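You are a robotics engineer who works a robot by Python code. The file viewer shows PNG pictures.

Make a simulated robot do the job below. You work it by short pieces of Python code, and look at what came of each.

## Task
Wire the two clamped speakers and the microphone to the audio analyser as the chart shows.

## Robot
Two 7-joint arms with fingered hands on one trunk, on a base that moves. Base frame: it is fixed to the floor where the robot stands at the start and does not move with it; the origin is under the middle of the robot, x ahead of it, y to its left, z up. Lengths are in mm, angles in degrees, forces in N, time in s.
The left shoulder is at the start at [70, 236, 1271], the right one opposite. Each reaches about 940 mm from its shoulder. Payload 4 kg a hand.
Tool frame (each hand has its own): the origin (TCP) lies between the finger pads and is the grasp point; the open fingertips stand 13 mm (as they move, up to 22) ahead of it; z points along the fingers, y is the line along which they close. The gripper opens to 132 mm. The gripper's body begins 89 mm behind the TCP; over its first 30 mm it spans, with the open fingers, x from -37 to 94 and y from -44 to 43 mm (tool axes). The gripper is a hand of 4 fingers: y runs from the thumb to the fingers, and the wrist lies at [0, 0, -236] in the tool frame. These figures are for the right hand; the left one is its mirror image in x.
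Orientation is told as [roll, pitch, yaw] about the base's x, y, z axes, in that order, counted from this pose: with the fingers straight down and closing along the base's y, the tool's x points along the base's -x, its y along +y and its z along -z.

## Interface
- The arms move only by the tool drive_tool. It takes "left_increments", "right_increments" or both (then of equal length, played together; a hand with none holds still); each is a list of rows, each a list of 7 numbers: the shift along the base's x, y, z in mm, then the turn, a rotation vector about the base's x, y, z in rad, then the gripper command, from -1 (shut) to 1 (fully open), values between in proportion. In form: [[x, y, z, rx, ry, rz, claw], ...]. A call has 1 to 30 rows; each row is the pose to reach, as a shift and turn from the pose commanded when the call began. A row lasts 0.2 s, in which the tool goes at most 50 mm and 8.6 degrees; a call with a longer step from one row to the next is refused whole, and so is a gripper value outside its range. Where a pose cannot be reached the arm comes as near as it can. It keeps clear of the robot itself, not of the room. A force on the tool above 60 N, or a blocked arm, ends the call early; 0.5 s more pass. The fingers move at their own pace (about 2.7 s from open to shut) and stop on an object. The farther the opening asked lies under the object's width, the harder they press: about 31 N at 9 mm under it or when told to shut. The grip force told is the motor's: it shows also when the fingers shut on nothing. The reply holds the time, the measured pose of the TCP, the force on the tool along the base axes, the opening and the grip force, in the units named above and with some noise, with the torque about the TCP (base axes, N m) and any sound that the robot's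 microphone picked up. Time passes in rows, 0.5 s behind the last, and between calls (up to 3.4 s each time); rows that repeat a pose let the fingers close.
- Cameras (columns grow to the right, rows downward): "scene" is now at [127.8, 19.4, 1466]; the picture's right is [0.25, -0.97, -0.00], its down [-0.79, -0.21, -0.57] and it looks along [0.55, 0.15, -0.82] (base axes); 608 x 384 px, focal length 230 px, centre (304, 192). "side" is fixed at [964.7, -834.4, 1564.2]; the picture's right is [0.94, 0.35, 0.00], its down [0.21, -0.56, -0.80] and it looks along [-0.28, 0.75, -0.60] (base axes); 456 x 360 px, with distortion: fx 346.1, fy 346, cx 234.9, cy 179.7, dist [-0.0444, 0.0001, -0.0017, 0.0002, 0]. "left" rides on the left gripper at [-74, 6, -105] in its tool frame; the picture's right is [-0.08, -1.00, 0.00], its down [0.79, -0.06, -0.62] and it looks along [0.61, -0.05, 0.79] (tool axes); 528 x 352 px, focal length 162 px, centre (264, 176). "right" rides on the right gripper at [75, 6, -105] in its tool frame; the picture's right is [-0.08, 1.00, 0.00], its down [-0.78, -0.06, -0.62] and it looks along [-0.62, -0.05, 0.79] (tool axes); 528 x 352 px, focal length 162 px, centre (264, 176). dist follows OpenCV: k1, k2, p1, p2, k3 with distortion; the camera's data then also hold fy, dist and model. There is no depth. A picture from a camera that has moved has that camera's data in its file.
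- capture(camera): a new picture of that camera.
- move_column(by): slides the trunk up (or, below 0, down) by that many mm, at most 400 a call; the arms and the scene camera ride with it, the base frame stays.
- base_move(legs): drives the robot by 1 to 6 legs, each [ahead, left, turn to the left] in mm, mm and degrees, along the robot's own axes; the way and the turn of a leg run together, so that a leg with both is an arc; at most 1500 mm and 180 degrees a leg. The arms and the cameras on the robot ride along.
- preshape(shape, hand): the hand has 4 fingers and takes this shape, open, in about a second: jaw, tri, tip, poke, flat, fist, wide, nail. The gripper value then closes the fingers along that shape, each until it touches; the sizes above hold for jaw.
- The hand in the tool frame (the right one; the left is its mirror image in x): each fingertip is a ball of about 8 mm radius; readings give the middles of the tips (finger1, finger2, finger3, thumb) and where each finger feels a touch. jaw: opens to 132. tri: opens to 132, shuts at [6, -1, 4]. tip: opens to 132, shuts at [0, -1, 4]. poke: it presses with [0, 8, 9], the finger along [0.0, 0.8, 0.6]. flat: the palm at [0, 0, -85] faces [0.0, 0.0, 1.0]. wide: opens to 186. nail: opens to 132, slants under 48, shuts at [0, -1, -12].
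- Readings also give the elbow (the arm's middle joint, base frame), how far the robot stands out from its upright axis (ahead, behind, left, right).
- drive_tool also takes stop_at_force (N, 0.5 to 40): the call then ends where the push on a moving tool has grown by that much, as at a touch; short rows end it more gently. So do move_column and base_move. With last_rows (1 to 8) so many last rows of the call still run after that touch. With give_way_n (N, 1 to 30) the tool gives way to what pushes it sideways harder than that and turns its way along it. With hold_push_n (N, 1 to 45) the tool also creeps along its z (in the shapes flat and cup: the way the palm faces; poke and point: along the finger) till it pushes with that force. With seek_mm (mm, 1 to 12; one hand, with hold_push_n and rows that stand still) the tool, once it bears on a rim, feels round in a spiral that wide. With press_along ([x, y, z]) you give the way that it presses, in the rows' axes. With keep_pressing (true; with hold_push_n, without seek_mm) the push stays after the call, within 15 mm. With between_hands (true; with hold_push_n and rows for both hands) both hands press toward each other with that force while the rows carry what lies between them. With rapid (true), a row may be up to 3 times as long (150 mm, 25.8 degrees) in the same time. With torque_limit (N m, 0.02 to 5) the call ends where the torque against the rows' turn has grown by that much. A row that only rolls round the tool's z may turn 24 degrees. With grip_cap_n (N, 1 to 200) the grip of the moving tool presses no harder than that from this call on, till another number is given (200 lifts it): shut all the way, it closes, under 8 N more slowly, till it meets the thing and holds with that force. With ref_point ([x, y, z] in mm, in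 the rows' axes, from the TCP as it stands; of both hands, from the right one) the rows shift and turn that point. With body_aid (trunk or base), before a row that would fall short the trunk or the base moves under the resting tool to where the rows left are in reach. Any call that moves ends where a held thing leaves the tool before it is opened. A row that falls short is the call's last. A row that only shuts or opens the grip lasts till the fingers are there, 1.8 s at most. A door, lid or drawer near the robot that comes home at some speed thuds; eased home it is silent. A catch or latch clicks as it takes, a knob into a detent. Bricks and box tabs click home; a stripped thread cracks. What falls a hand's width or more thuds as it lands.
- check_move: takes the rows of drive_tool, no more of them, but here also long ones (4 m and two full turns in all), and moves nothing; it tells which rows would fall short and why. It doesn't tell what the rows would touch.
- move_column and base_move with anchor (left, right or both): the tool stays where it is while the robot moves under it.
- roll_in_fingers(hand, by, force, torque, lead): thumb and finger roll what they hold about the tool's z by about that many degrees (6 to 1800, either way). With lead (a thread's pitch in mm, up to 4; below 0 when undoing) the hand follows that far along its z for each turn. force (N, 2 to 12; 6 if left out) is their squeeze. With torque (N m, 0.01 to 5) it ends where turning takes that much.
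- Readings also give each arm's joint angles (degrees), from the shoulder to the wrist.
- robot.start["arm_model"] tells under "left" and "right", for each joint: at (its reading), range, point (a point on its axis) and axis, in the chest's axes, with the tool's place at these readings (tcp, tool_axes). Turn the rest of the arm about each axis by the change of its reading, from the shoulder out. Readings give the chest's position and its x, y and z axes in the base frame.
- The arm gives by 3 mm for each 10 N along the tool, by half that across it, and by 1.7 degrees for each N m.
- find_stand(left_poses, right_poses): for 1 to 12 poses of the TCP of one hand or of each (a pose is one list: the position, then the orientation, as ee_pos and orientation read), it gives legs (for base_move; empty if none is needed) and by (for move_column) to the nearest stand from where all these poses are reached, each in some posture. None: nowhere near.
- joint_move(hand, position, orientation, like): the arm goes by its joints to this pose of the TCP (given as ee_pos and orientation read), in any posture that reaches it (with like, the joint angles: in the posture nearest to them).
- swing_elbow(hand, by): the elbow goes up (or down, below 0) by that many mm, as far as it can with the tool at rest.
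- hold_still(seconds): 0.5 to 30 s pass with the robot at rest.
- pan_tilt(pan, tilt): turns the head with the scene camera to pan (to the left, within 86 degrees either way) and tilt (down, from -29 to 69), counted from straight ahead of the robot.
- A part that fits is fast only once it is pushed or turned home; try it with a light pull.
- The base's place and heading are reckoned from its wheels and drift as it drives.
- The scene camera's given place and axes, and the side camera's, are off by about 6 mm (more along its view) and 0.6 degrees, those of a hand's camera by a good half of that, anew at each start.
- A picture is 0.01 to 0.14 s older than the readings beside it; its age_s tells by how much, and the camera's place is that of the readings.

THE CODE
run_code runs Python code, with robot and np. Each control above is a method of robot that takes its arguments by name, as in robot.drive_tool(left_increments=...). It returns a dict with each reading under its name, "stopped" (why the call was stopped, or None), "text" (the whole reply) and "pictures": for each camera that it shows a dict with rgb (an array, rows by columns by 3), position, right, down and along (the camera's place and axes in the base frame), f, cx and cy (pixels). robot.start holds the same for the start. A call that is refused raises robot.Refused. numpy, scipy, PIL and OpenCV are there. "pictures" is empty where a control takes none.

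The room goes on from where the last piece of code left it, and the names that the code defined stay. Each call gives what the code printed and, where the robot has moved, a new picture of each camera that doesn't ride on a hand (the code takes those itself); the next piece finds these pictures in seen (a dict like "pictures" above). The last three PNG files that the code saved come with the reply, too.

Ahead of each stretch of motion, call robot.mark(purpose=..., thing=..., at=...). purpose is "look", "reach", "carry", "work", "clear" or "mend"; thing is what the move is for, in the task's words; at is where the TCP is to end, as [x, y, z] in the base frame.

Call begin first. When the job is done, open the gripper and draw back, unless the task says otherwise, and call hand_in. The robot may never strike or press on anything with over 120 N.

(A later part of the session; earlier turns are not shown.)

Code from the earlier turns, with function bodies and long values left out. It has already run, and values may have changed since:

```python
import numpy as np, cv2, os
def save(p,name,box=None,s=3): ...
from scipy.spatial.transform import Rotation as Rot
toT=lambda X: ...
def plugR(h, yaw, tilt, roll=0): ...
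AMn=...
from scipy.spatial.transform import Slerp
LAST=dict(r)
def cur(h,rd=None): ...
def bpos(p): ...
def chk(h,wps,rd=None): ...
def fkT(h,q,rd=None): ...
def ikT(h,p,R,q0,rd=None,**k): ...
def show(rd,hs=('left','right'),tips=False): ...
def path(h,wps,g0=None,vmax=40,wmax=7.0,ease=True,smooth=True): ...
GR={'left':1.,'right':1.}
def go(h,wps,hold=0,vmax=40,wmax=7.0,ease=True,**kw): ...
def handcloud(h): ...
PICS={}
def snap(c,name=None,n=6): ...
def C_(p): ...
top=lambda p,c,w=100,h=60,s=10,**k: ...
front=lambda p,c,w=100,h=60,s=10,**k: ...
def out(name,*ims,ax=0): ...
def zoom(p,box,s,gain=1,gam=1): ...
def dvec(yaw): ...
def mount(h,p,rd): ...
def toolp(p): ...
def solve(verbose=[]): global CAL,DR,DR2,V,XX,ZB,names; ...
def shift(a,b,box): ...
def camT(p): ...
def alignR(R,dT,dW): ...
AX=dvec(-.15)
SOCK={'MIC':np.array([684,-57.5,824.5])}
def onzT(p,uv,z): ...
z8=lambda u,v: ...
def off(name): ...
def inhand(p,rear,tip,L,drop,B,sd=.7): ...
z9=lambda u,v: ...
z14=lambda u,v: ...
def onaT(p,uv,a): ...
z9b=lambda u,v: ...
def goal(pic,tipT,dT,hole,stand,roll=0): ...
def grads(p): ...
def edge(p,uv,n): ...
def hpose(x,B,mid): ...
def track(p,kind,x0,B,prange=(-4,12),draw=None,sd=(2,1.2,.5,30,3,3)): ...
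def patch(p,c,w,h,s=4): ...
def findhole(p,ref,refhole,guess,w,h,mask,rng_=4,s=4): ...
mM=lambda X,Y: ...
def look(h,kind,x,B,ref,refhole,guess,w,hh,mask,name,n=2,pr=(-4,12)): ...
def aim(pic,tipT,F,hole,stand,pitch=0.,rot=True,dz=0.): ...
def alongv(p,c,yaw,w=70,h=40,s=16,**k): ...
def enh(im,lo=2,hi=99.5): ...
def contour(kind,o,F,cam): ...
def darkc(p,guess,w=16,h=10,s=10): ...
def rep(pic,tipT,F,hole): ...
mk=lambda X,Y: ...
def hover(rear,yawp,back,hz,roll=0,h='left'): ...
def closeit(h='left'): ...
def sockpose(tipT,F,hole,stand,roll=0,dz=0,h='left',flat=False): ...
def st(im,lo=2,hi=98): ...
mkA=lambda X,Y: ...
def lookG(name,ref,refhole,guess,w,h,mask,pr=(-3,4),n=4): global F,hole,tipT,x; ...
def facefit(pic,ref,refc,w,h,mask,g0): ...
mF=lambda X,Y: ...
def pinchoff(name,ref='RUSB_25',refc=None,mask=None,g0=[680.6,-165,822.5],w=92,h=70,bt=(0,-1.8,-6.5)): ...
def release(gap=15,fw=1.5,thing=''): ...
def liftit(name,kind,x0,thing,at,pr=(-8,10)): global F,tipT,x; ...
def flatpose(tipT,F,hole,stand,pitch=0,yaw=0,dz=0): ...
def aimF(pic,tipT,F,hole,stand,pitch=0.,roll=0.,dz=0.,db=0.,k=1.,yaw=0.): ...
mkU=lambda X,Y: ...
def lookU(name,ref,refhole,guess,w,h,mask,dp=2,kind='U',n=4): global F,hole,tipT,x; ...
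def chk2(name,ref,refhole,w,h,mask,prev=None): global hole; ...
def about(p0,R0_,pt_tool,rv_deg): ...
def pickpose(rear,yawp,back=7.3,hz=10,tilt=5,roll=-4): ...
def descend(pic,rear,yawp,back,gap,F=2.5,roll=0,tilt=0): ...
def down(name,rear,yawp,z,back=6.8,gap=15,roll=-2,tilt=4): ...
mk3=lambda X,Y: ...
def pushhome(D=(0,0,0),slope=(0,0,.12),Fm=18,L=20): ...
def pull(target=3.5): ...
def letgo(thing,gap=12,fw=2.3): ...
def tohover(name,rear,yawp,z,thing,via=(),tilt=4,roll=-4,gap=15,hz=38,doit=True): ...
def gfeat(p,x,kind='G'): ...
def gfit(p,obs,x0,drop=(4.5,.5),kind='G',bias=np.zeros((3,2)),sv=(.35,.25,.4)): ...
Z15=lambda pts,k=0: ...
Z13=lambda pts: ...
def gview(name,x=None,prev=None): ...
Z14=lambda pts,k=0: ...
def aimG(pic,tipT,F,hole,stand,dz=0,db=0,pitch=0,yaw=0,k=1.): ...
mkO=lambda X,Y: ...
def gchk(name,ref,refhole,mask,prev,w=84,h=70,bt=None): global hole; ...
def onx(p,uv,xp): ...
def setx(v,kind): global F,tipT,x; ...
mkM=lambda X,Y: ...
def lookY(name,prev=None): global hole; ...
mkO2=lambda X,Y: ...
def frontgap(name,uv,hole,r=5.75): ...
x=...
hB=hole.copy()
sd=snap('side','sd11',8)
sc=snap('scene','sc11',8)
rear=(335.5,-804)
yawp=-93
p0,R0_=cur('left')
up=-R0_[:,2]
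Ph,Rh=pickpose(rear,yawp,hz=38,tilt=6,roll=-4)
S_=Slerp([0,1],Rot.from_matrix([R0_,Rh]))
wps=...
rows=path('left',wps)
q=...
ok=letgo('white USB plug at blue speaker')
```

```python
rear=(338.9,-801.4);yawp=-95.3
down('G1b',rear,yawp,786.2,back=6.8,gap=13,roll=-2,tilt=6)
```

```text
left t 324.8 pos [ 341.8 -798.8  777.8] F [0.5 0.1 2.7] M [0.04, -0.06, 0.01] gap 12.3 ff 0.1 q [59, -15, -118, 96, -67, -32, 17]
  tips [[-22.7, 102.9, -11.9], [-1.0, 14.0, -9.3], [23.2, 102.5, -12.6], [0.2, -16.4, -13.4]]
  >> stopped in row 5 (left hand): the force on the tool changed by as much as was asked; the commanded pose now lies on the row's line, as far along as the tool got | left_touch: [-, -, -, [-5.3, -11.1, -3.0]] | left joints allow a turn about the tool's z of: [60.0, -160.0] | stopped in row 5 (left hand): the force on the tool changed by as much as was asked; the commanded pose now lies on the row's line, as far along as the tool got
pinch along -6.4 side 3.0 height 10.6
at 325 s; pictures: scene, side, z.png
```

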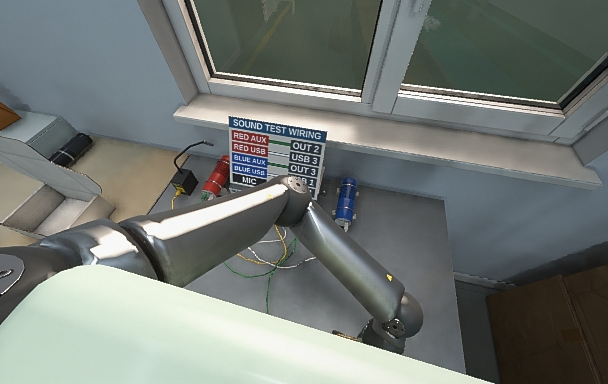

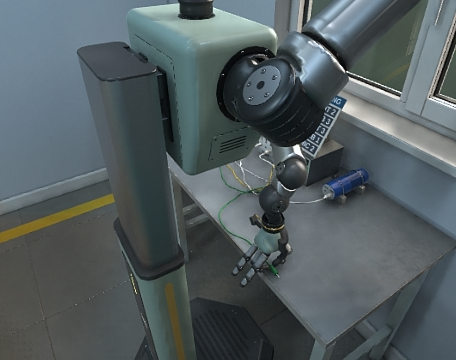

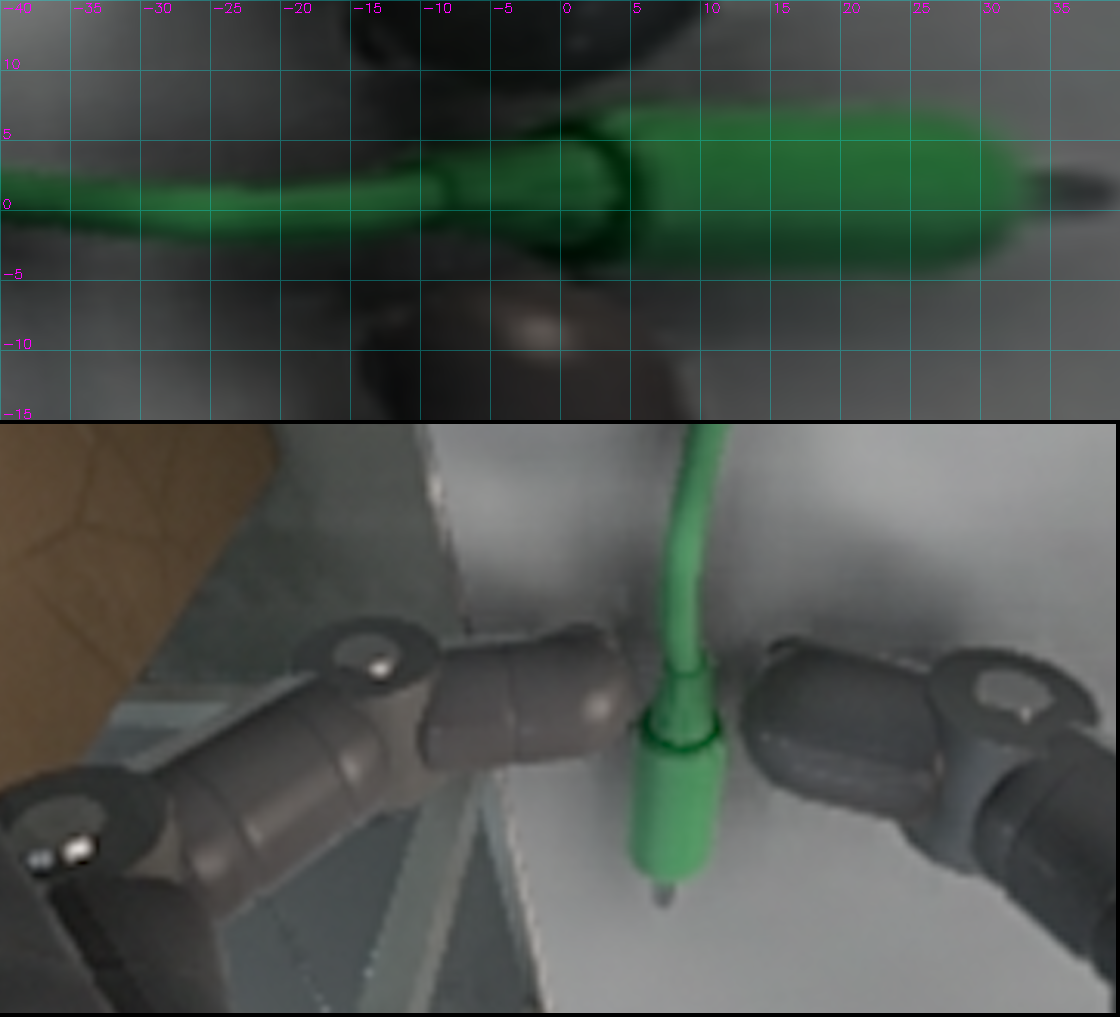

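```python
r=closeit()
p=snap('left','G1b_c',3)
out('y.png',zoom(PICS['G1b_0'],(232,148,298,232),11,gam=.6),zoom(p,(232,148,298,232),11,gam=.6),zoom(PICS['G2b_c'],(232,148,298,232),11,gam=.6)[:, :500],ax=1)
```

```text
left t 327.2 pos [ 341.8 -798.1  775.8] F [1.  1.3 4.8] M [-0.01, -0.06, 0.01] gap 2.3 ff 6.8 q [59, -15, -118, 96, -67, -32, 17]
  tips [[-23.2, 79.2, 1.7], [-0.9, 8.7, -11.0], [23.3, 88.3, -0.8], [0.2, -10.9, -12.9]]
  >> None | left_mean force: [0.11, 0.35, 4.27] | left_touch: [-, [0.0, 2.8, -9.0], -, [-1.5, -5.9, -6.7]] | right_mean force: [-0.03, -0.03, 0.09] | left joints allow a turn about the tool's z of: [60.0, -160.0]
left t 328.1 pos [ 340.9 -797.7  775.7] F [1.4 0.4 2.5] M [0.02, 0.0, 0.0] gap 1.9 ff 14.7 q [59, -15, -118, 96, -67, -32, 17]
  tips [[-22.7, 77.7, 4.4], [0.2, 7.1, -12.2], [23.7, 86.2, -0.4], [0.1, -9.9, -13.9]]
  >> None | left_mean force: [0.55, 0.97, 3.83] | left_touch: [-, [1.5, 1.9, -9.8], -, [-0.5, -4.6, -9.4]] | right_mean force: [0.0, -0.42, -0.19] | left joints allow a turn about the tool's z of: [60.0, -160.0]
at 328 s; pictures: scene, side, y.png
```

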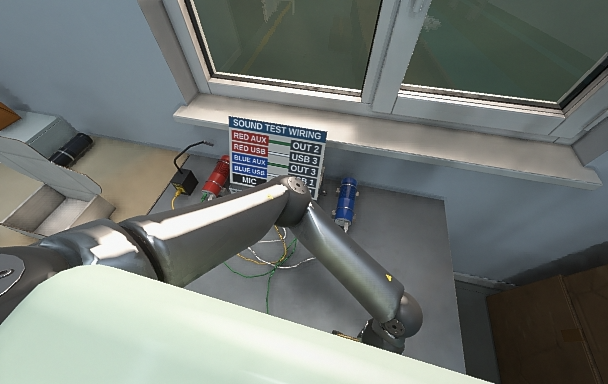

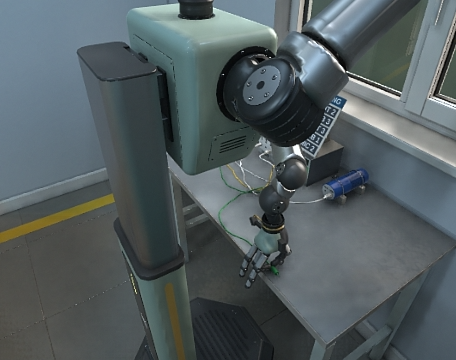

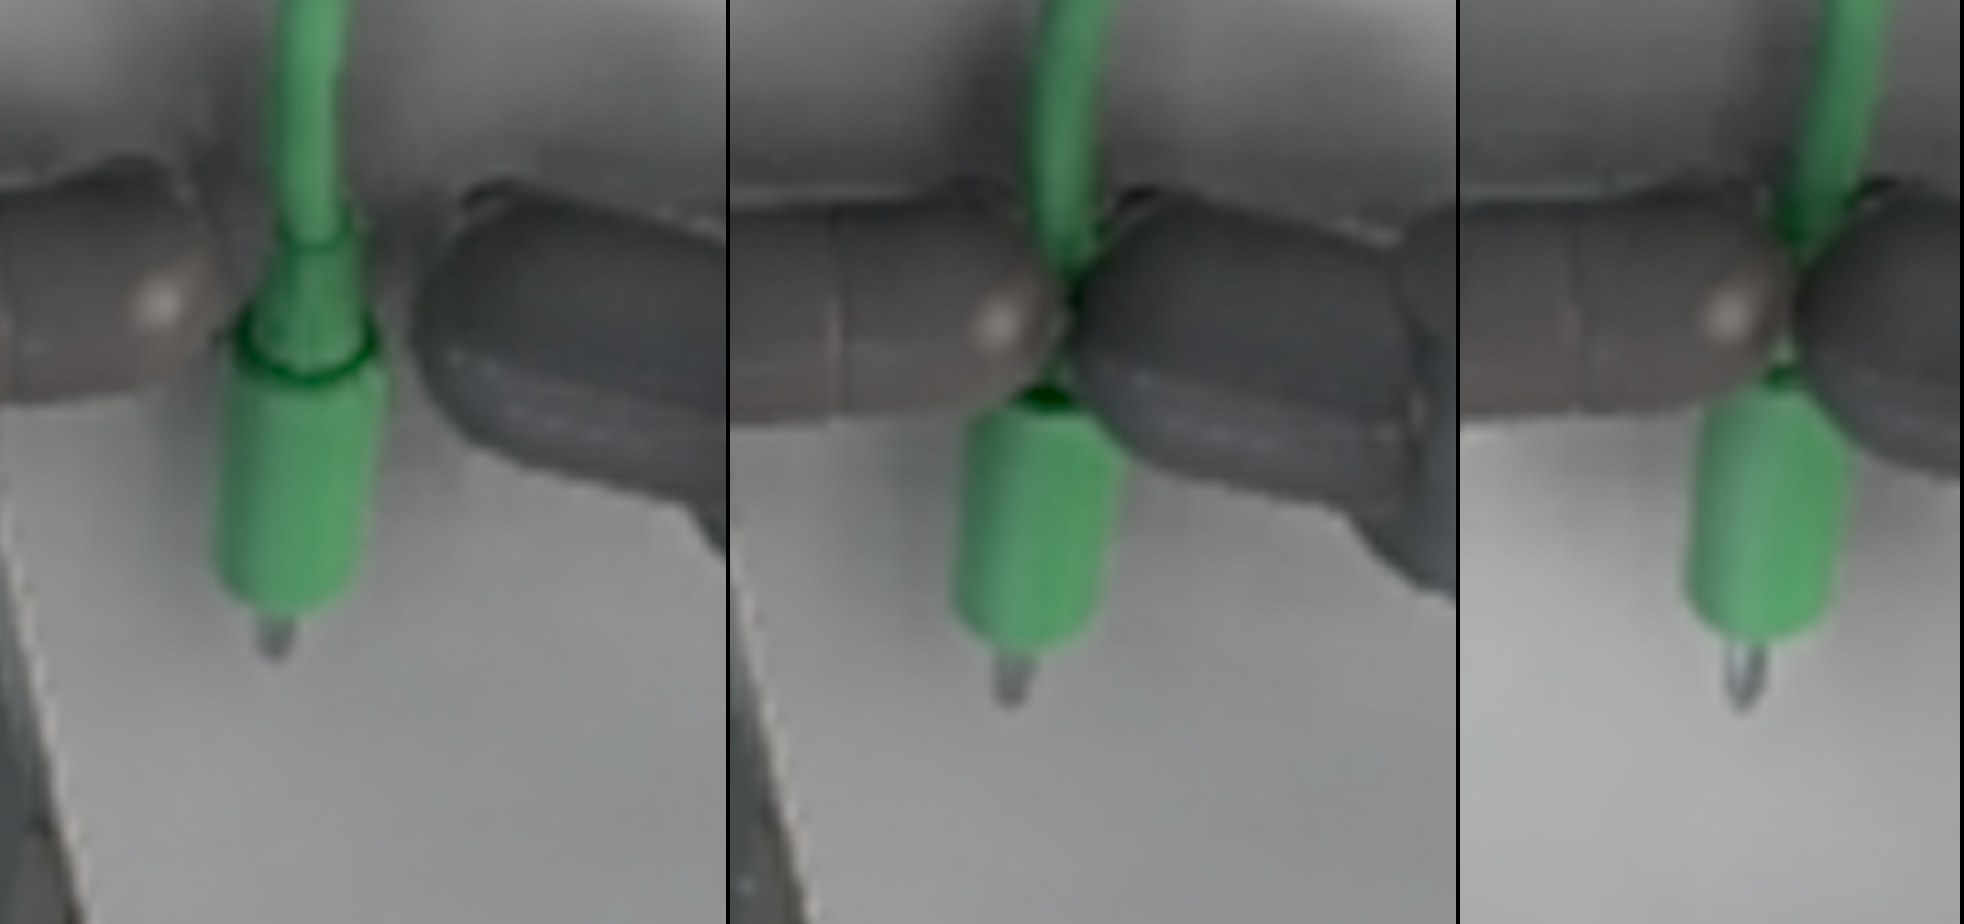

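```python
liftit('G1b_l','G',[-8.5,0,4.8,0,0,0],'green plug to blue speaker AUX',(612,-665,818))
gview('G1b_l',x,'G2b_l')
save(PICS['G1b_l'],'l.png',s=2)
```

```text
left t 330.0 pos [ 340.9 -798.2  820.2] F [ 0.3 -1.1 -0.4] M [-0.01, 0.01, 0.02] gap 0.1 ff 5.1 q [63, -16, -113, 102, -74, -30, 24]
  tips [[-23.0, 92.3, -3.3], [-0.1, 7.9, -9.5], [23.9, 92.0, -4.1], [0.5, -9.7, -11.5]]
  >> None | left_touch: [-, [0.9, 1.5, -7.3], -, [0.6, -3.2, -7.1]] | left joints allow a turn about the tool's z of: [90.0, -150.0]
[-10.1  -0.5   4.6 -10.1  -0.8   0.3] 5.972040244683955 [49.4 -0.4  1.4]
at 330 s; pictures: scene, side, z.png, l.png
```

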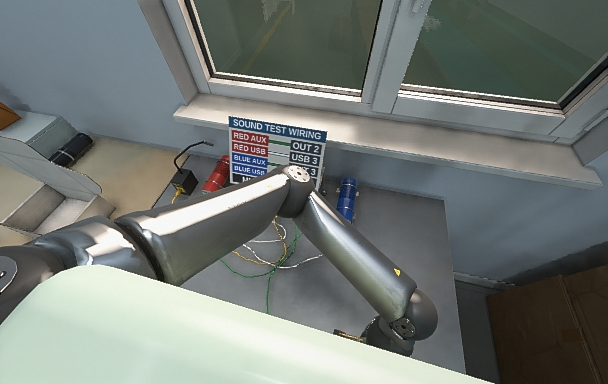

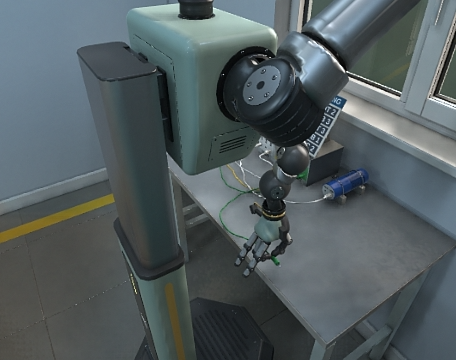

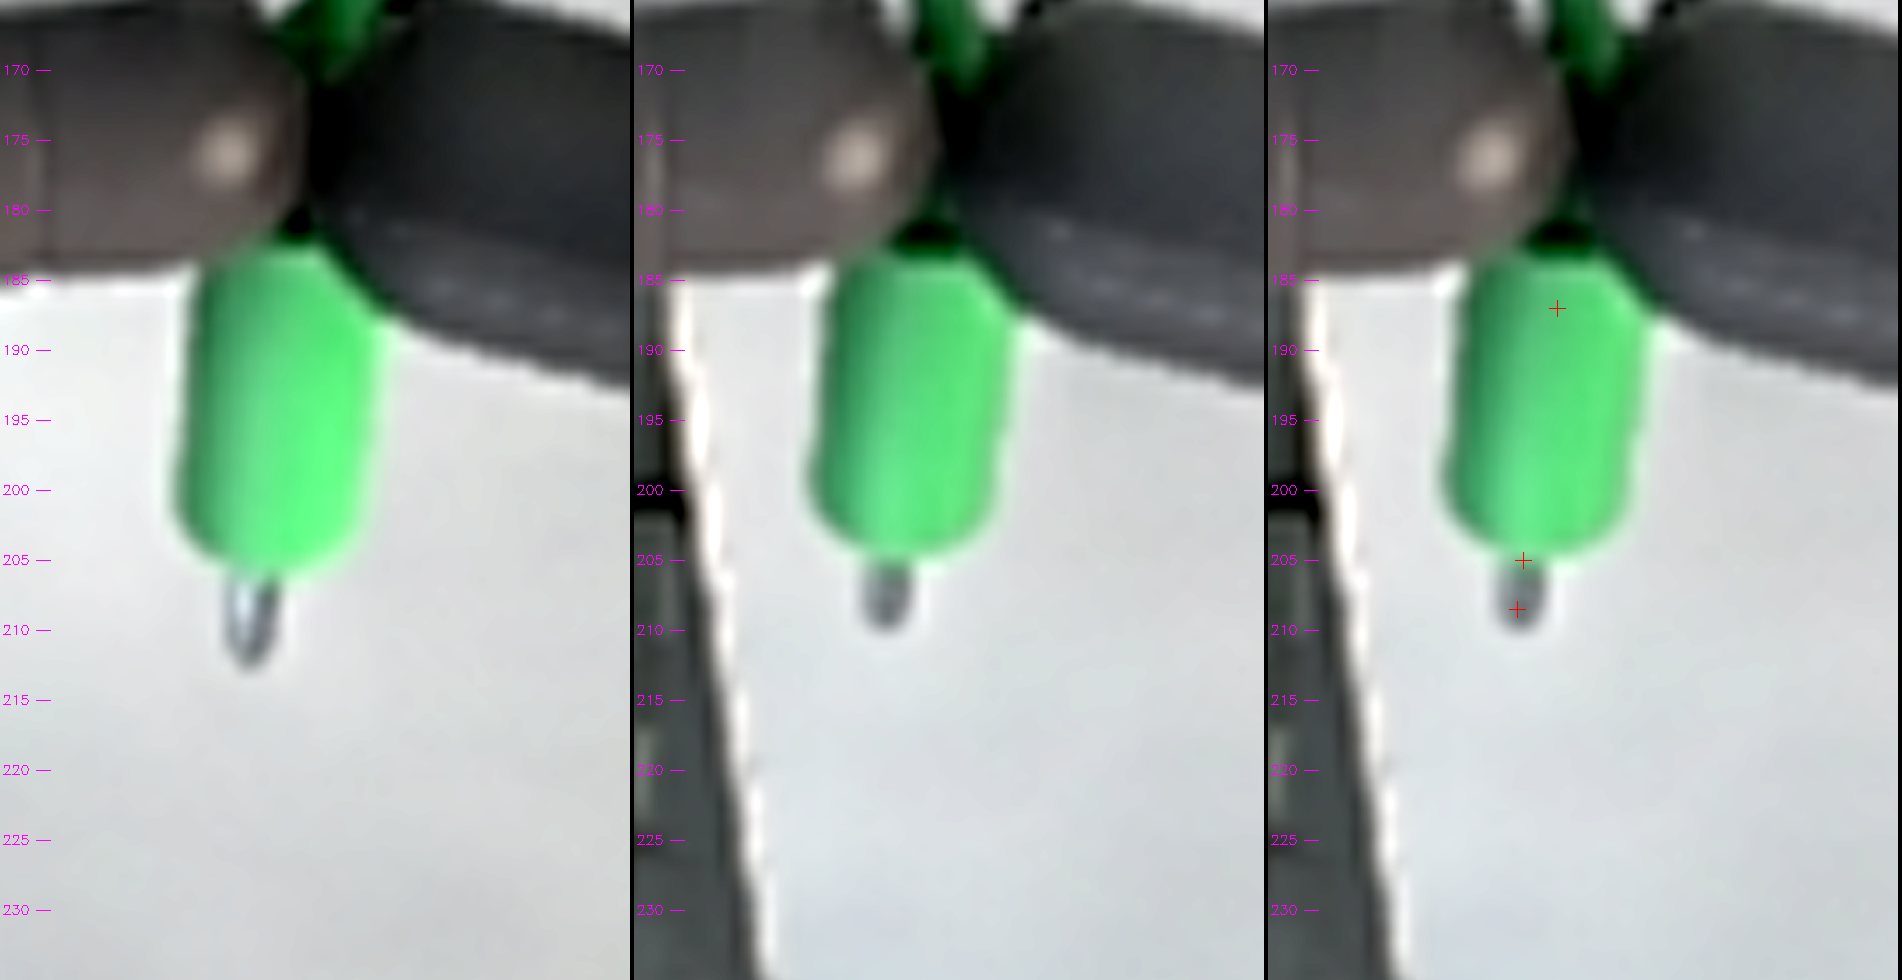

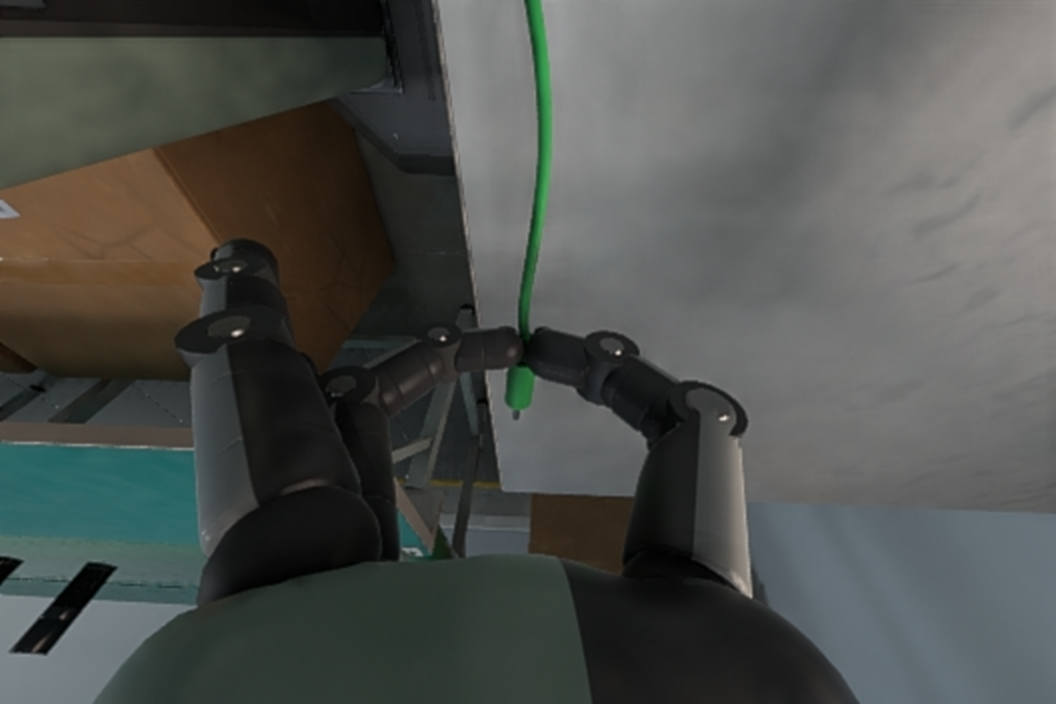

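```python
for n in PICS:
    if n.endswith('_l') or n.endswith('_22'):
        rd=PICS[n]['rd'];print(n,rd['left_finger_gap'],rd['left_finger_force'],rd['left_fingertips'])
c=robot.capture(camera='left');print(c['text'])
print(GR)
```

```text
Ya_l 9.2 14.7 [[-22.8, 77.1, 4.7], [0.2, 10.2, 4.6], [22.1, 77.1, 3.7], [0.5, -14.2, 3.1]]
W2a_l 0.0 21.6 [[-23.4, 80.6, 3.9], [0.1, 6.5, -11.0], [23.3, 77.8, 3.2], [-0.4, -10.2, -13.3]]
G2a_l 0.1 16.7 [[-23.0, 89.2, -2.3], [0.7, 5.9, -10.6], [21.9, 89.1, -2.7], [0.0, -10.6, -12.6]]
RAUX_22 0.1 21.6 [[-22.4, 78.2, 3.9], [-0.3, 6.2, -9.7], [22.2, 78.0, 2.7], [0.2, -9.7, -11.8]]
W1a_l 0.0 9.2 [[-23.2, 80.1, 3.7], [-0.3, 6.7, -9.9], [23.2, 80.4, 2.8], [-0.1, -9.8, -12.4]]
USB1_22 0.0 9.8 [[-23.7, 77.3, 3.3], [-0.3, 6.7, -9.9], [23.0, 76.7, 3.1], [-0.1, -9.8, -12.4]]
W2b_l 0.1 10.1 [[-22.7, 88.0, -1.7], [0.4, 6.9, -10.0], [22.6, 82.8, 2.9], [0.0, -10.0, -11.7]]
USB3_22 0.1 9.4 [[-22.7, 88.0, -1.7], [0.4, 6.9, -10.0], [22.6, 82.8, 2.9], [0.0, -10.0, -11.7]]
G1a_l 0.9 4.7 [[-23.5, 94.4, -6.5], [0.0, 7.8, -11.1], [23.3, 95.3, -6.6], [-0.4, -9.9, -13.1]]
OUT3_22 0.1 22.6 [[-24.0, 79.3, 2.9], [-0.1, 7.5, -11.2], [23.2, 79.2, 3.0], [0.2, -9.3, -13.1]]
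Yb_l 0.1 10.0 [[-21.9, 77.5, 4.7], [-0.3, 7.7, -11.4], [22.7, 77.2, 4.2], [0.9, -11.2, -12.7]]
MIC2_22 0.0 10.3 [[-21.9, 77.5, 4.7], [-0.3, 7.7, -11.4], [22.7, 77.2, 4.2], [0.9, -11.2, -12.7]]
G2b_l 0.3 9.5 [[-22.5, 83.3, 1.8], [-0.7, 7.1, -10.2], [22.9, 76.6, 4.4], [0.2, -9.8, -11.6]]
OUT2_22 0.3 9.8 [[-22.5, 83.3, 1.8], [-0.7, 7.1, -10.2], [22.9, 76.6, 4.4], [0.2, -9.8, -11.6]]
W1b_l 0.0 21.6 [[-23.3, 77.7, 2.8], [0.4, 6.5, -10.6], [23.3, 77.7, 3.8], [0.3, -10.4, -13.3]]
BUSB_22 0.0 21.8 [[-23.3, 77.7, 2.8], [0.4, 6.5, -10.6], [23.3, 77.7, 3.8], [0.3, -10.4, -13.3]]
G1b_l 0.1 5.1 [[-23.0, 92.3, -3.3], [-0.1, 7.9, -9.5], [23.9, 92.0, -4.1], [0.5, -9.7, -11.5]]
taken
{'left': -1, 'right': 1.0}
at 330 s; pictures: none, as the robot has not moved
```

```python
x,tipT,F=gfit('G1b_l',Z14([(927,256),(895,560),(886,632)],1),x,drop=(5,.5))
for n in ['RAUX_22','RAUX_4','RAUX_p','OUT2_4']:
    pt,Rt=toolp(n);print(n,pt,'roll',np.degrees(np.arctan2(Rt[1,2],-Rt[2,2])).round(1),'pitch',np.degrees(Rt[2,0]).round(1))
sc=snap('scene',n=4);sd=snap('side',n=6)
out('z.png',top(C_(sc),(560,-620,786),360,260,5,grid=20))
out('y.png',top(C_(sd),(500,-620,786),460,400,4,grid=20))
def gpose(stand,roll,hole,dz=0):
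    R=alignR(plugR('left',-.15,0,roll),F[:,0],dvec(-.15));return hole-AX*stand+[0,0,dz]-R@tipT,R
hA=np.array(SOCK['BAUX'])+[0,-.8,.8]
for roll in(-22,):
    P,R=gpose(-14,roll,hA);H=handcloud('left')@R.T+P;print(P,R);print(H[H[:,1]>-610].round())
```

```text
gfit [-5.9, -0.8, 5.0, -4.0, -0.3, 0.0] res [0.0, -0.2, 0.1, 0.0, -0.0, 0.0, -0.0]
RAUX_22 [ 610.6 -168.6  821.7] roll -28.0 pitch 1.2
RAUX_4 [ 628.  -168.8  815.3] roll -28.0 pitch 1.2
RAUX_p [ 647.8 -169.9  819.4] roll -28.0 pitch 0.3
OUT2_4 [ 630.8 -531.6  818.8] roll -17.8 pitch -0.4
[ 649.2 -668.8  816.1] [[ 1.   0.   0.1]
 [ 0.  -0.9 -0.4]
 [ 0.1  0.4 -0.9]]
[[ 647. -600.  826.]
 [ 645. -593.  856.]
 [ 603. -594.  879.]
 [ 600. -576.  924.]
 [ 596. -556.  972.]
 [ 593. -539. 1015.]
 [ 596. -599.  989.]
 [ 593. -582. 1032.]
 [ 643. -593.  881.]
 [ 640. -575.  926.]
 [ 636. -555.  975.]
 [ 633. -538. 1017.]
 [ 636. -598.  992.]
 [ 633. -581. 1034.]
 [ 683. -592.  884.]
 [ 680. -573.  929.]
 [ 676. -554.  977.]
 [ 673. -537. 1020.]
 [ 676. -597.  994.]
 [ 673. -579. 1037.]]
at 330 s; pictures: z.png, y.png
```

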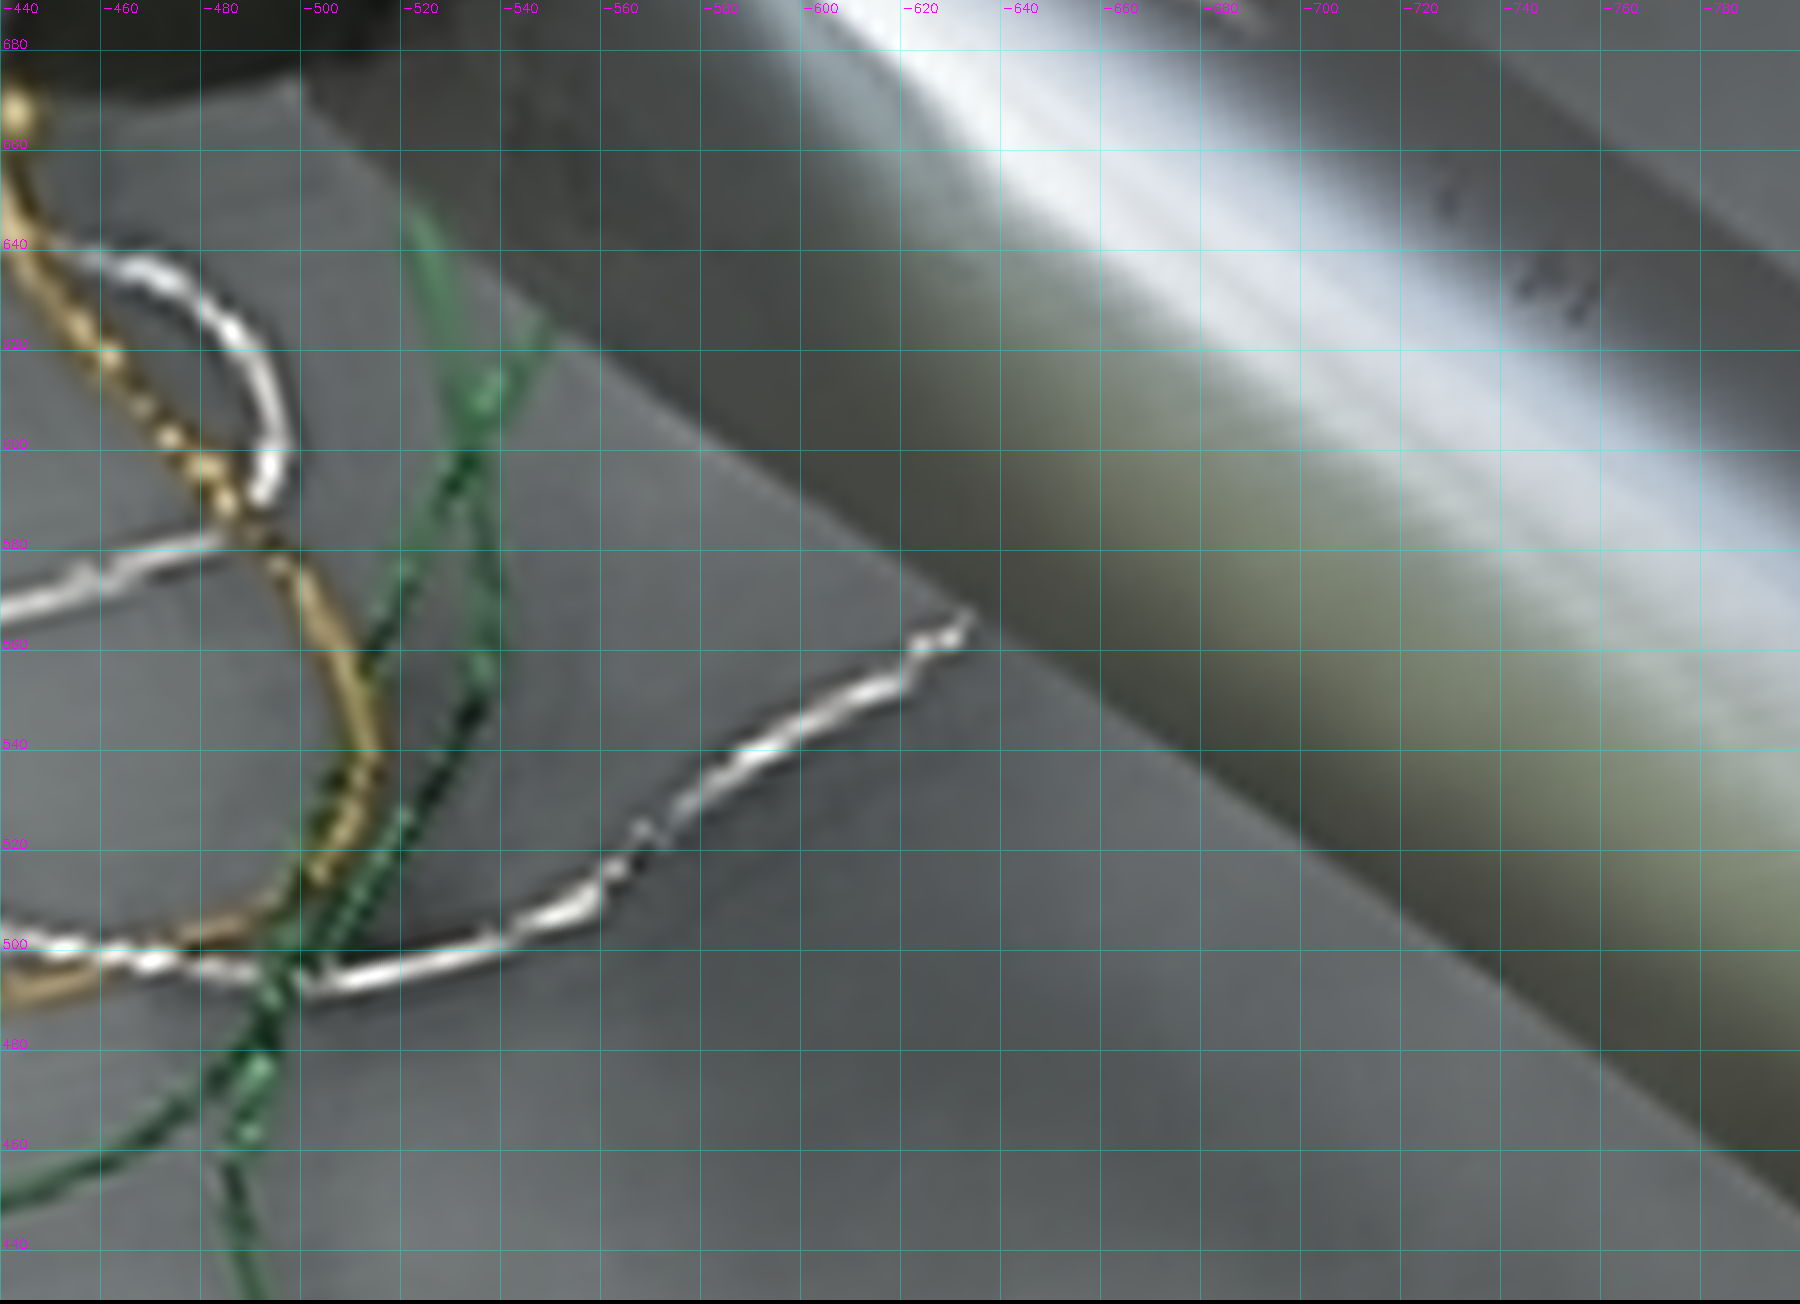

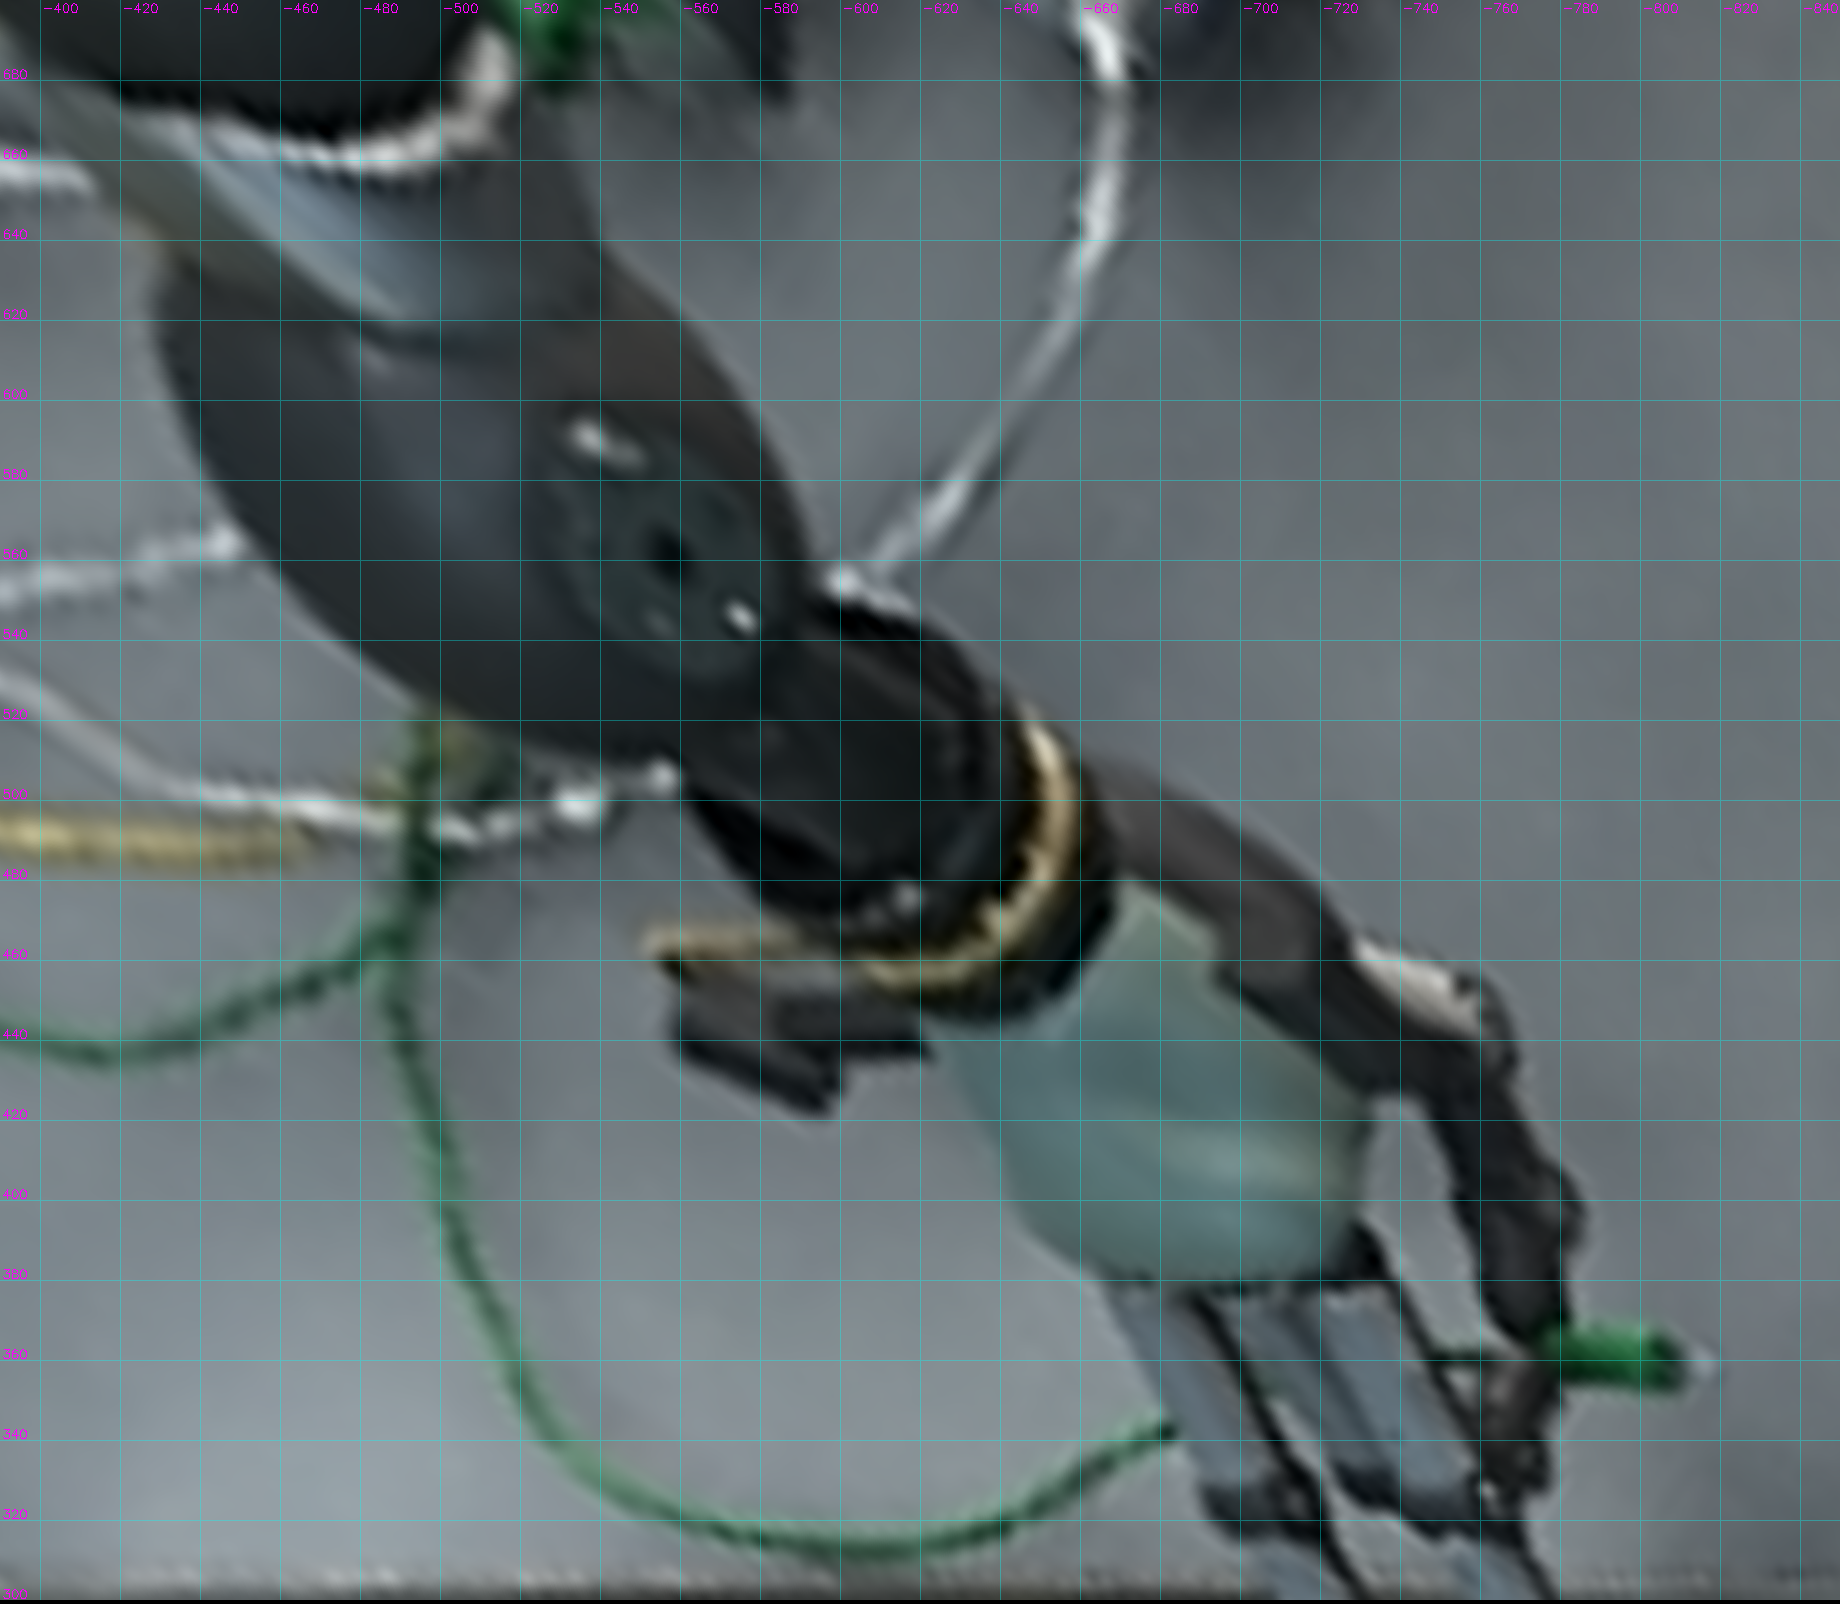

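```python
P,R=gpose(24,-19,hA,dz=1)
p0,R0_=cur('left');S_=Slerp([0,1],Rot.from_matrix([R0_,R]));sr=lambda k:S_([k]).as_matrix()[0]
wps=[(np.array([420,-795,838.]),sr(.35),-1),(np.array([510,-735,845.]),sr(.72),-1),(P+[-32,-8,16],R,-1),(P,R,-1)]
t=chk('left',[(w[0],w[1]) for w in wps]+[(P+AX*50,R)]);print(t.split('\nleft fingertips')[0])
if t.startswith('every'):
    robot.mark(purpose='carry',thing='green plug to blue speaker AUX',at=bpos(P))
    r=go('left',wps,vmax=28,wmax=6,hold=1);show(r,['left'],True);print('elbow',toT(np.array(r['left_elbow'])))
    p=snap('left','BAUX_22',6)
    hA2=darkc(p,hA);print(hA2)
    gview('BAUX_22',x,'G1b_l');save(p,'l.png',s=2)
    out('y.png',front(C_(p),hA,80,60,12))
```

```text
every row is in reach
left t 334.5 pos [ 611.7 -666.9  818.2] F [-0.3  0.8 -0.3] M [-0.02, -0.0, -0.01] gap 0.1 ff 5.3 q [60, 28, -92, 100, -57, -26, 62]
  tips [[-23.1, 89.3, -2.2], [-1.0, 6.4, -10.4], [22.8, 90.9, -1.9], [0.5, -9.7, -11.5]]
  >> None | left_touch: [-, [1.3, 2.1, -8.2], -, [0.5, -3.9, -8.3]] | left joints allow a turn about the tool's z of: [260.0, -120.0]
elbow [ 527.3 -292.1 1172.3]
(array([ 680.6, -665.9,  823.8]), -0.6, (4.0, 3.7))
at 334 s; pictures: scene, side, z.png, l.png, y.png
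```

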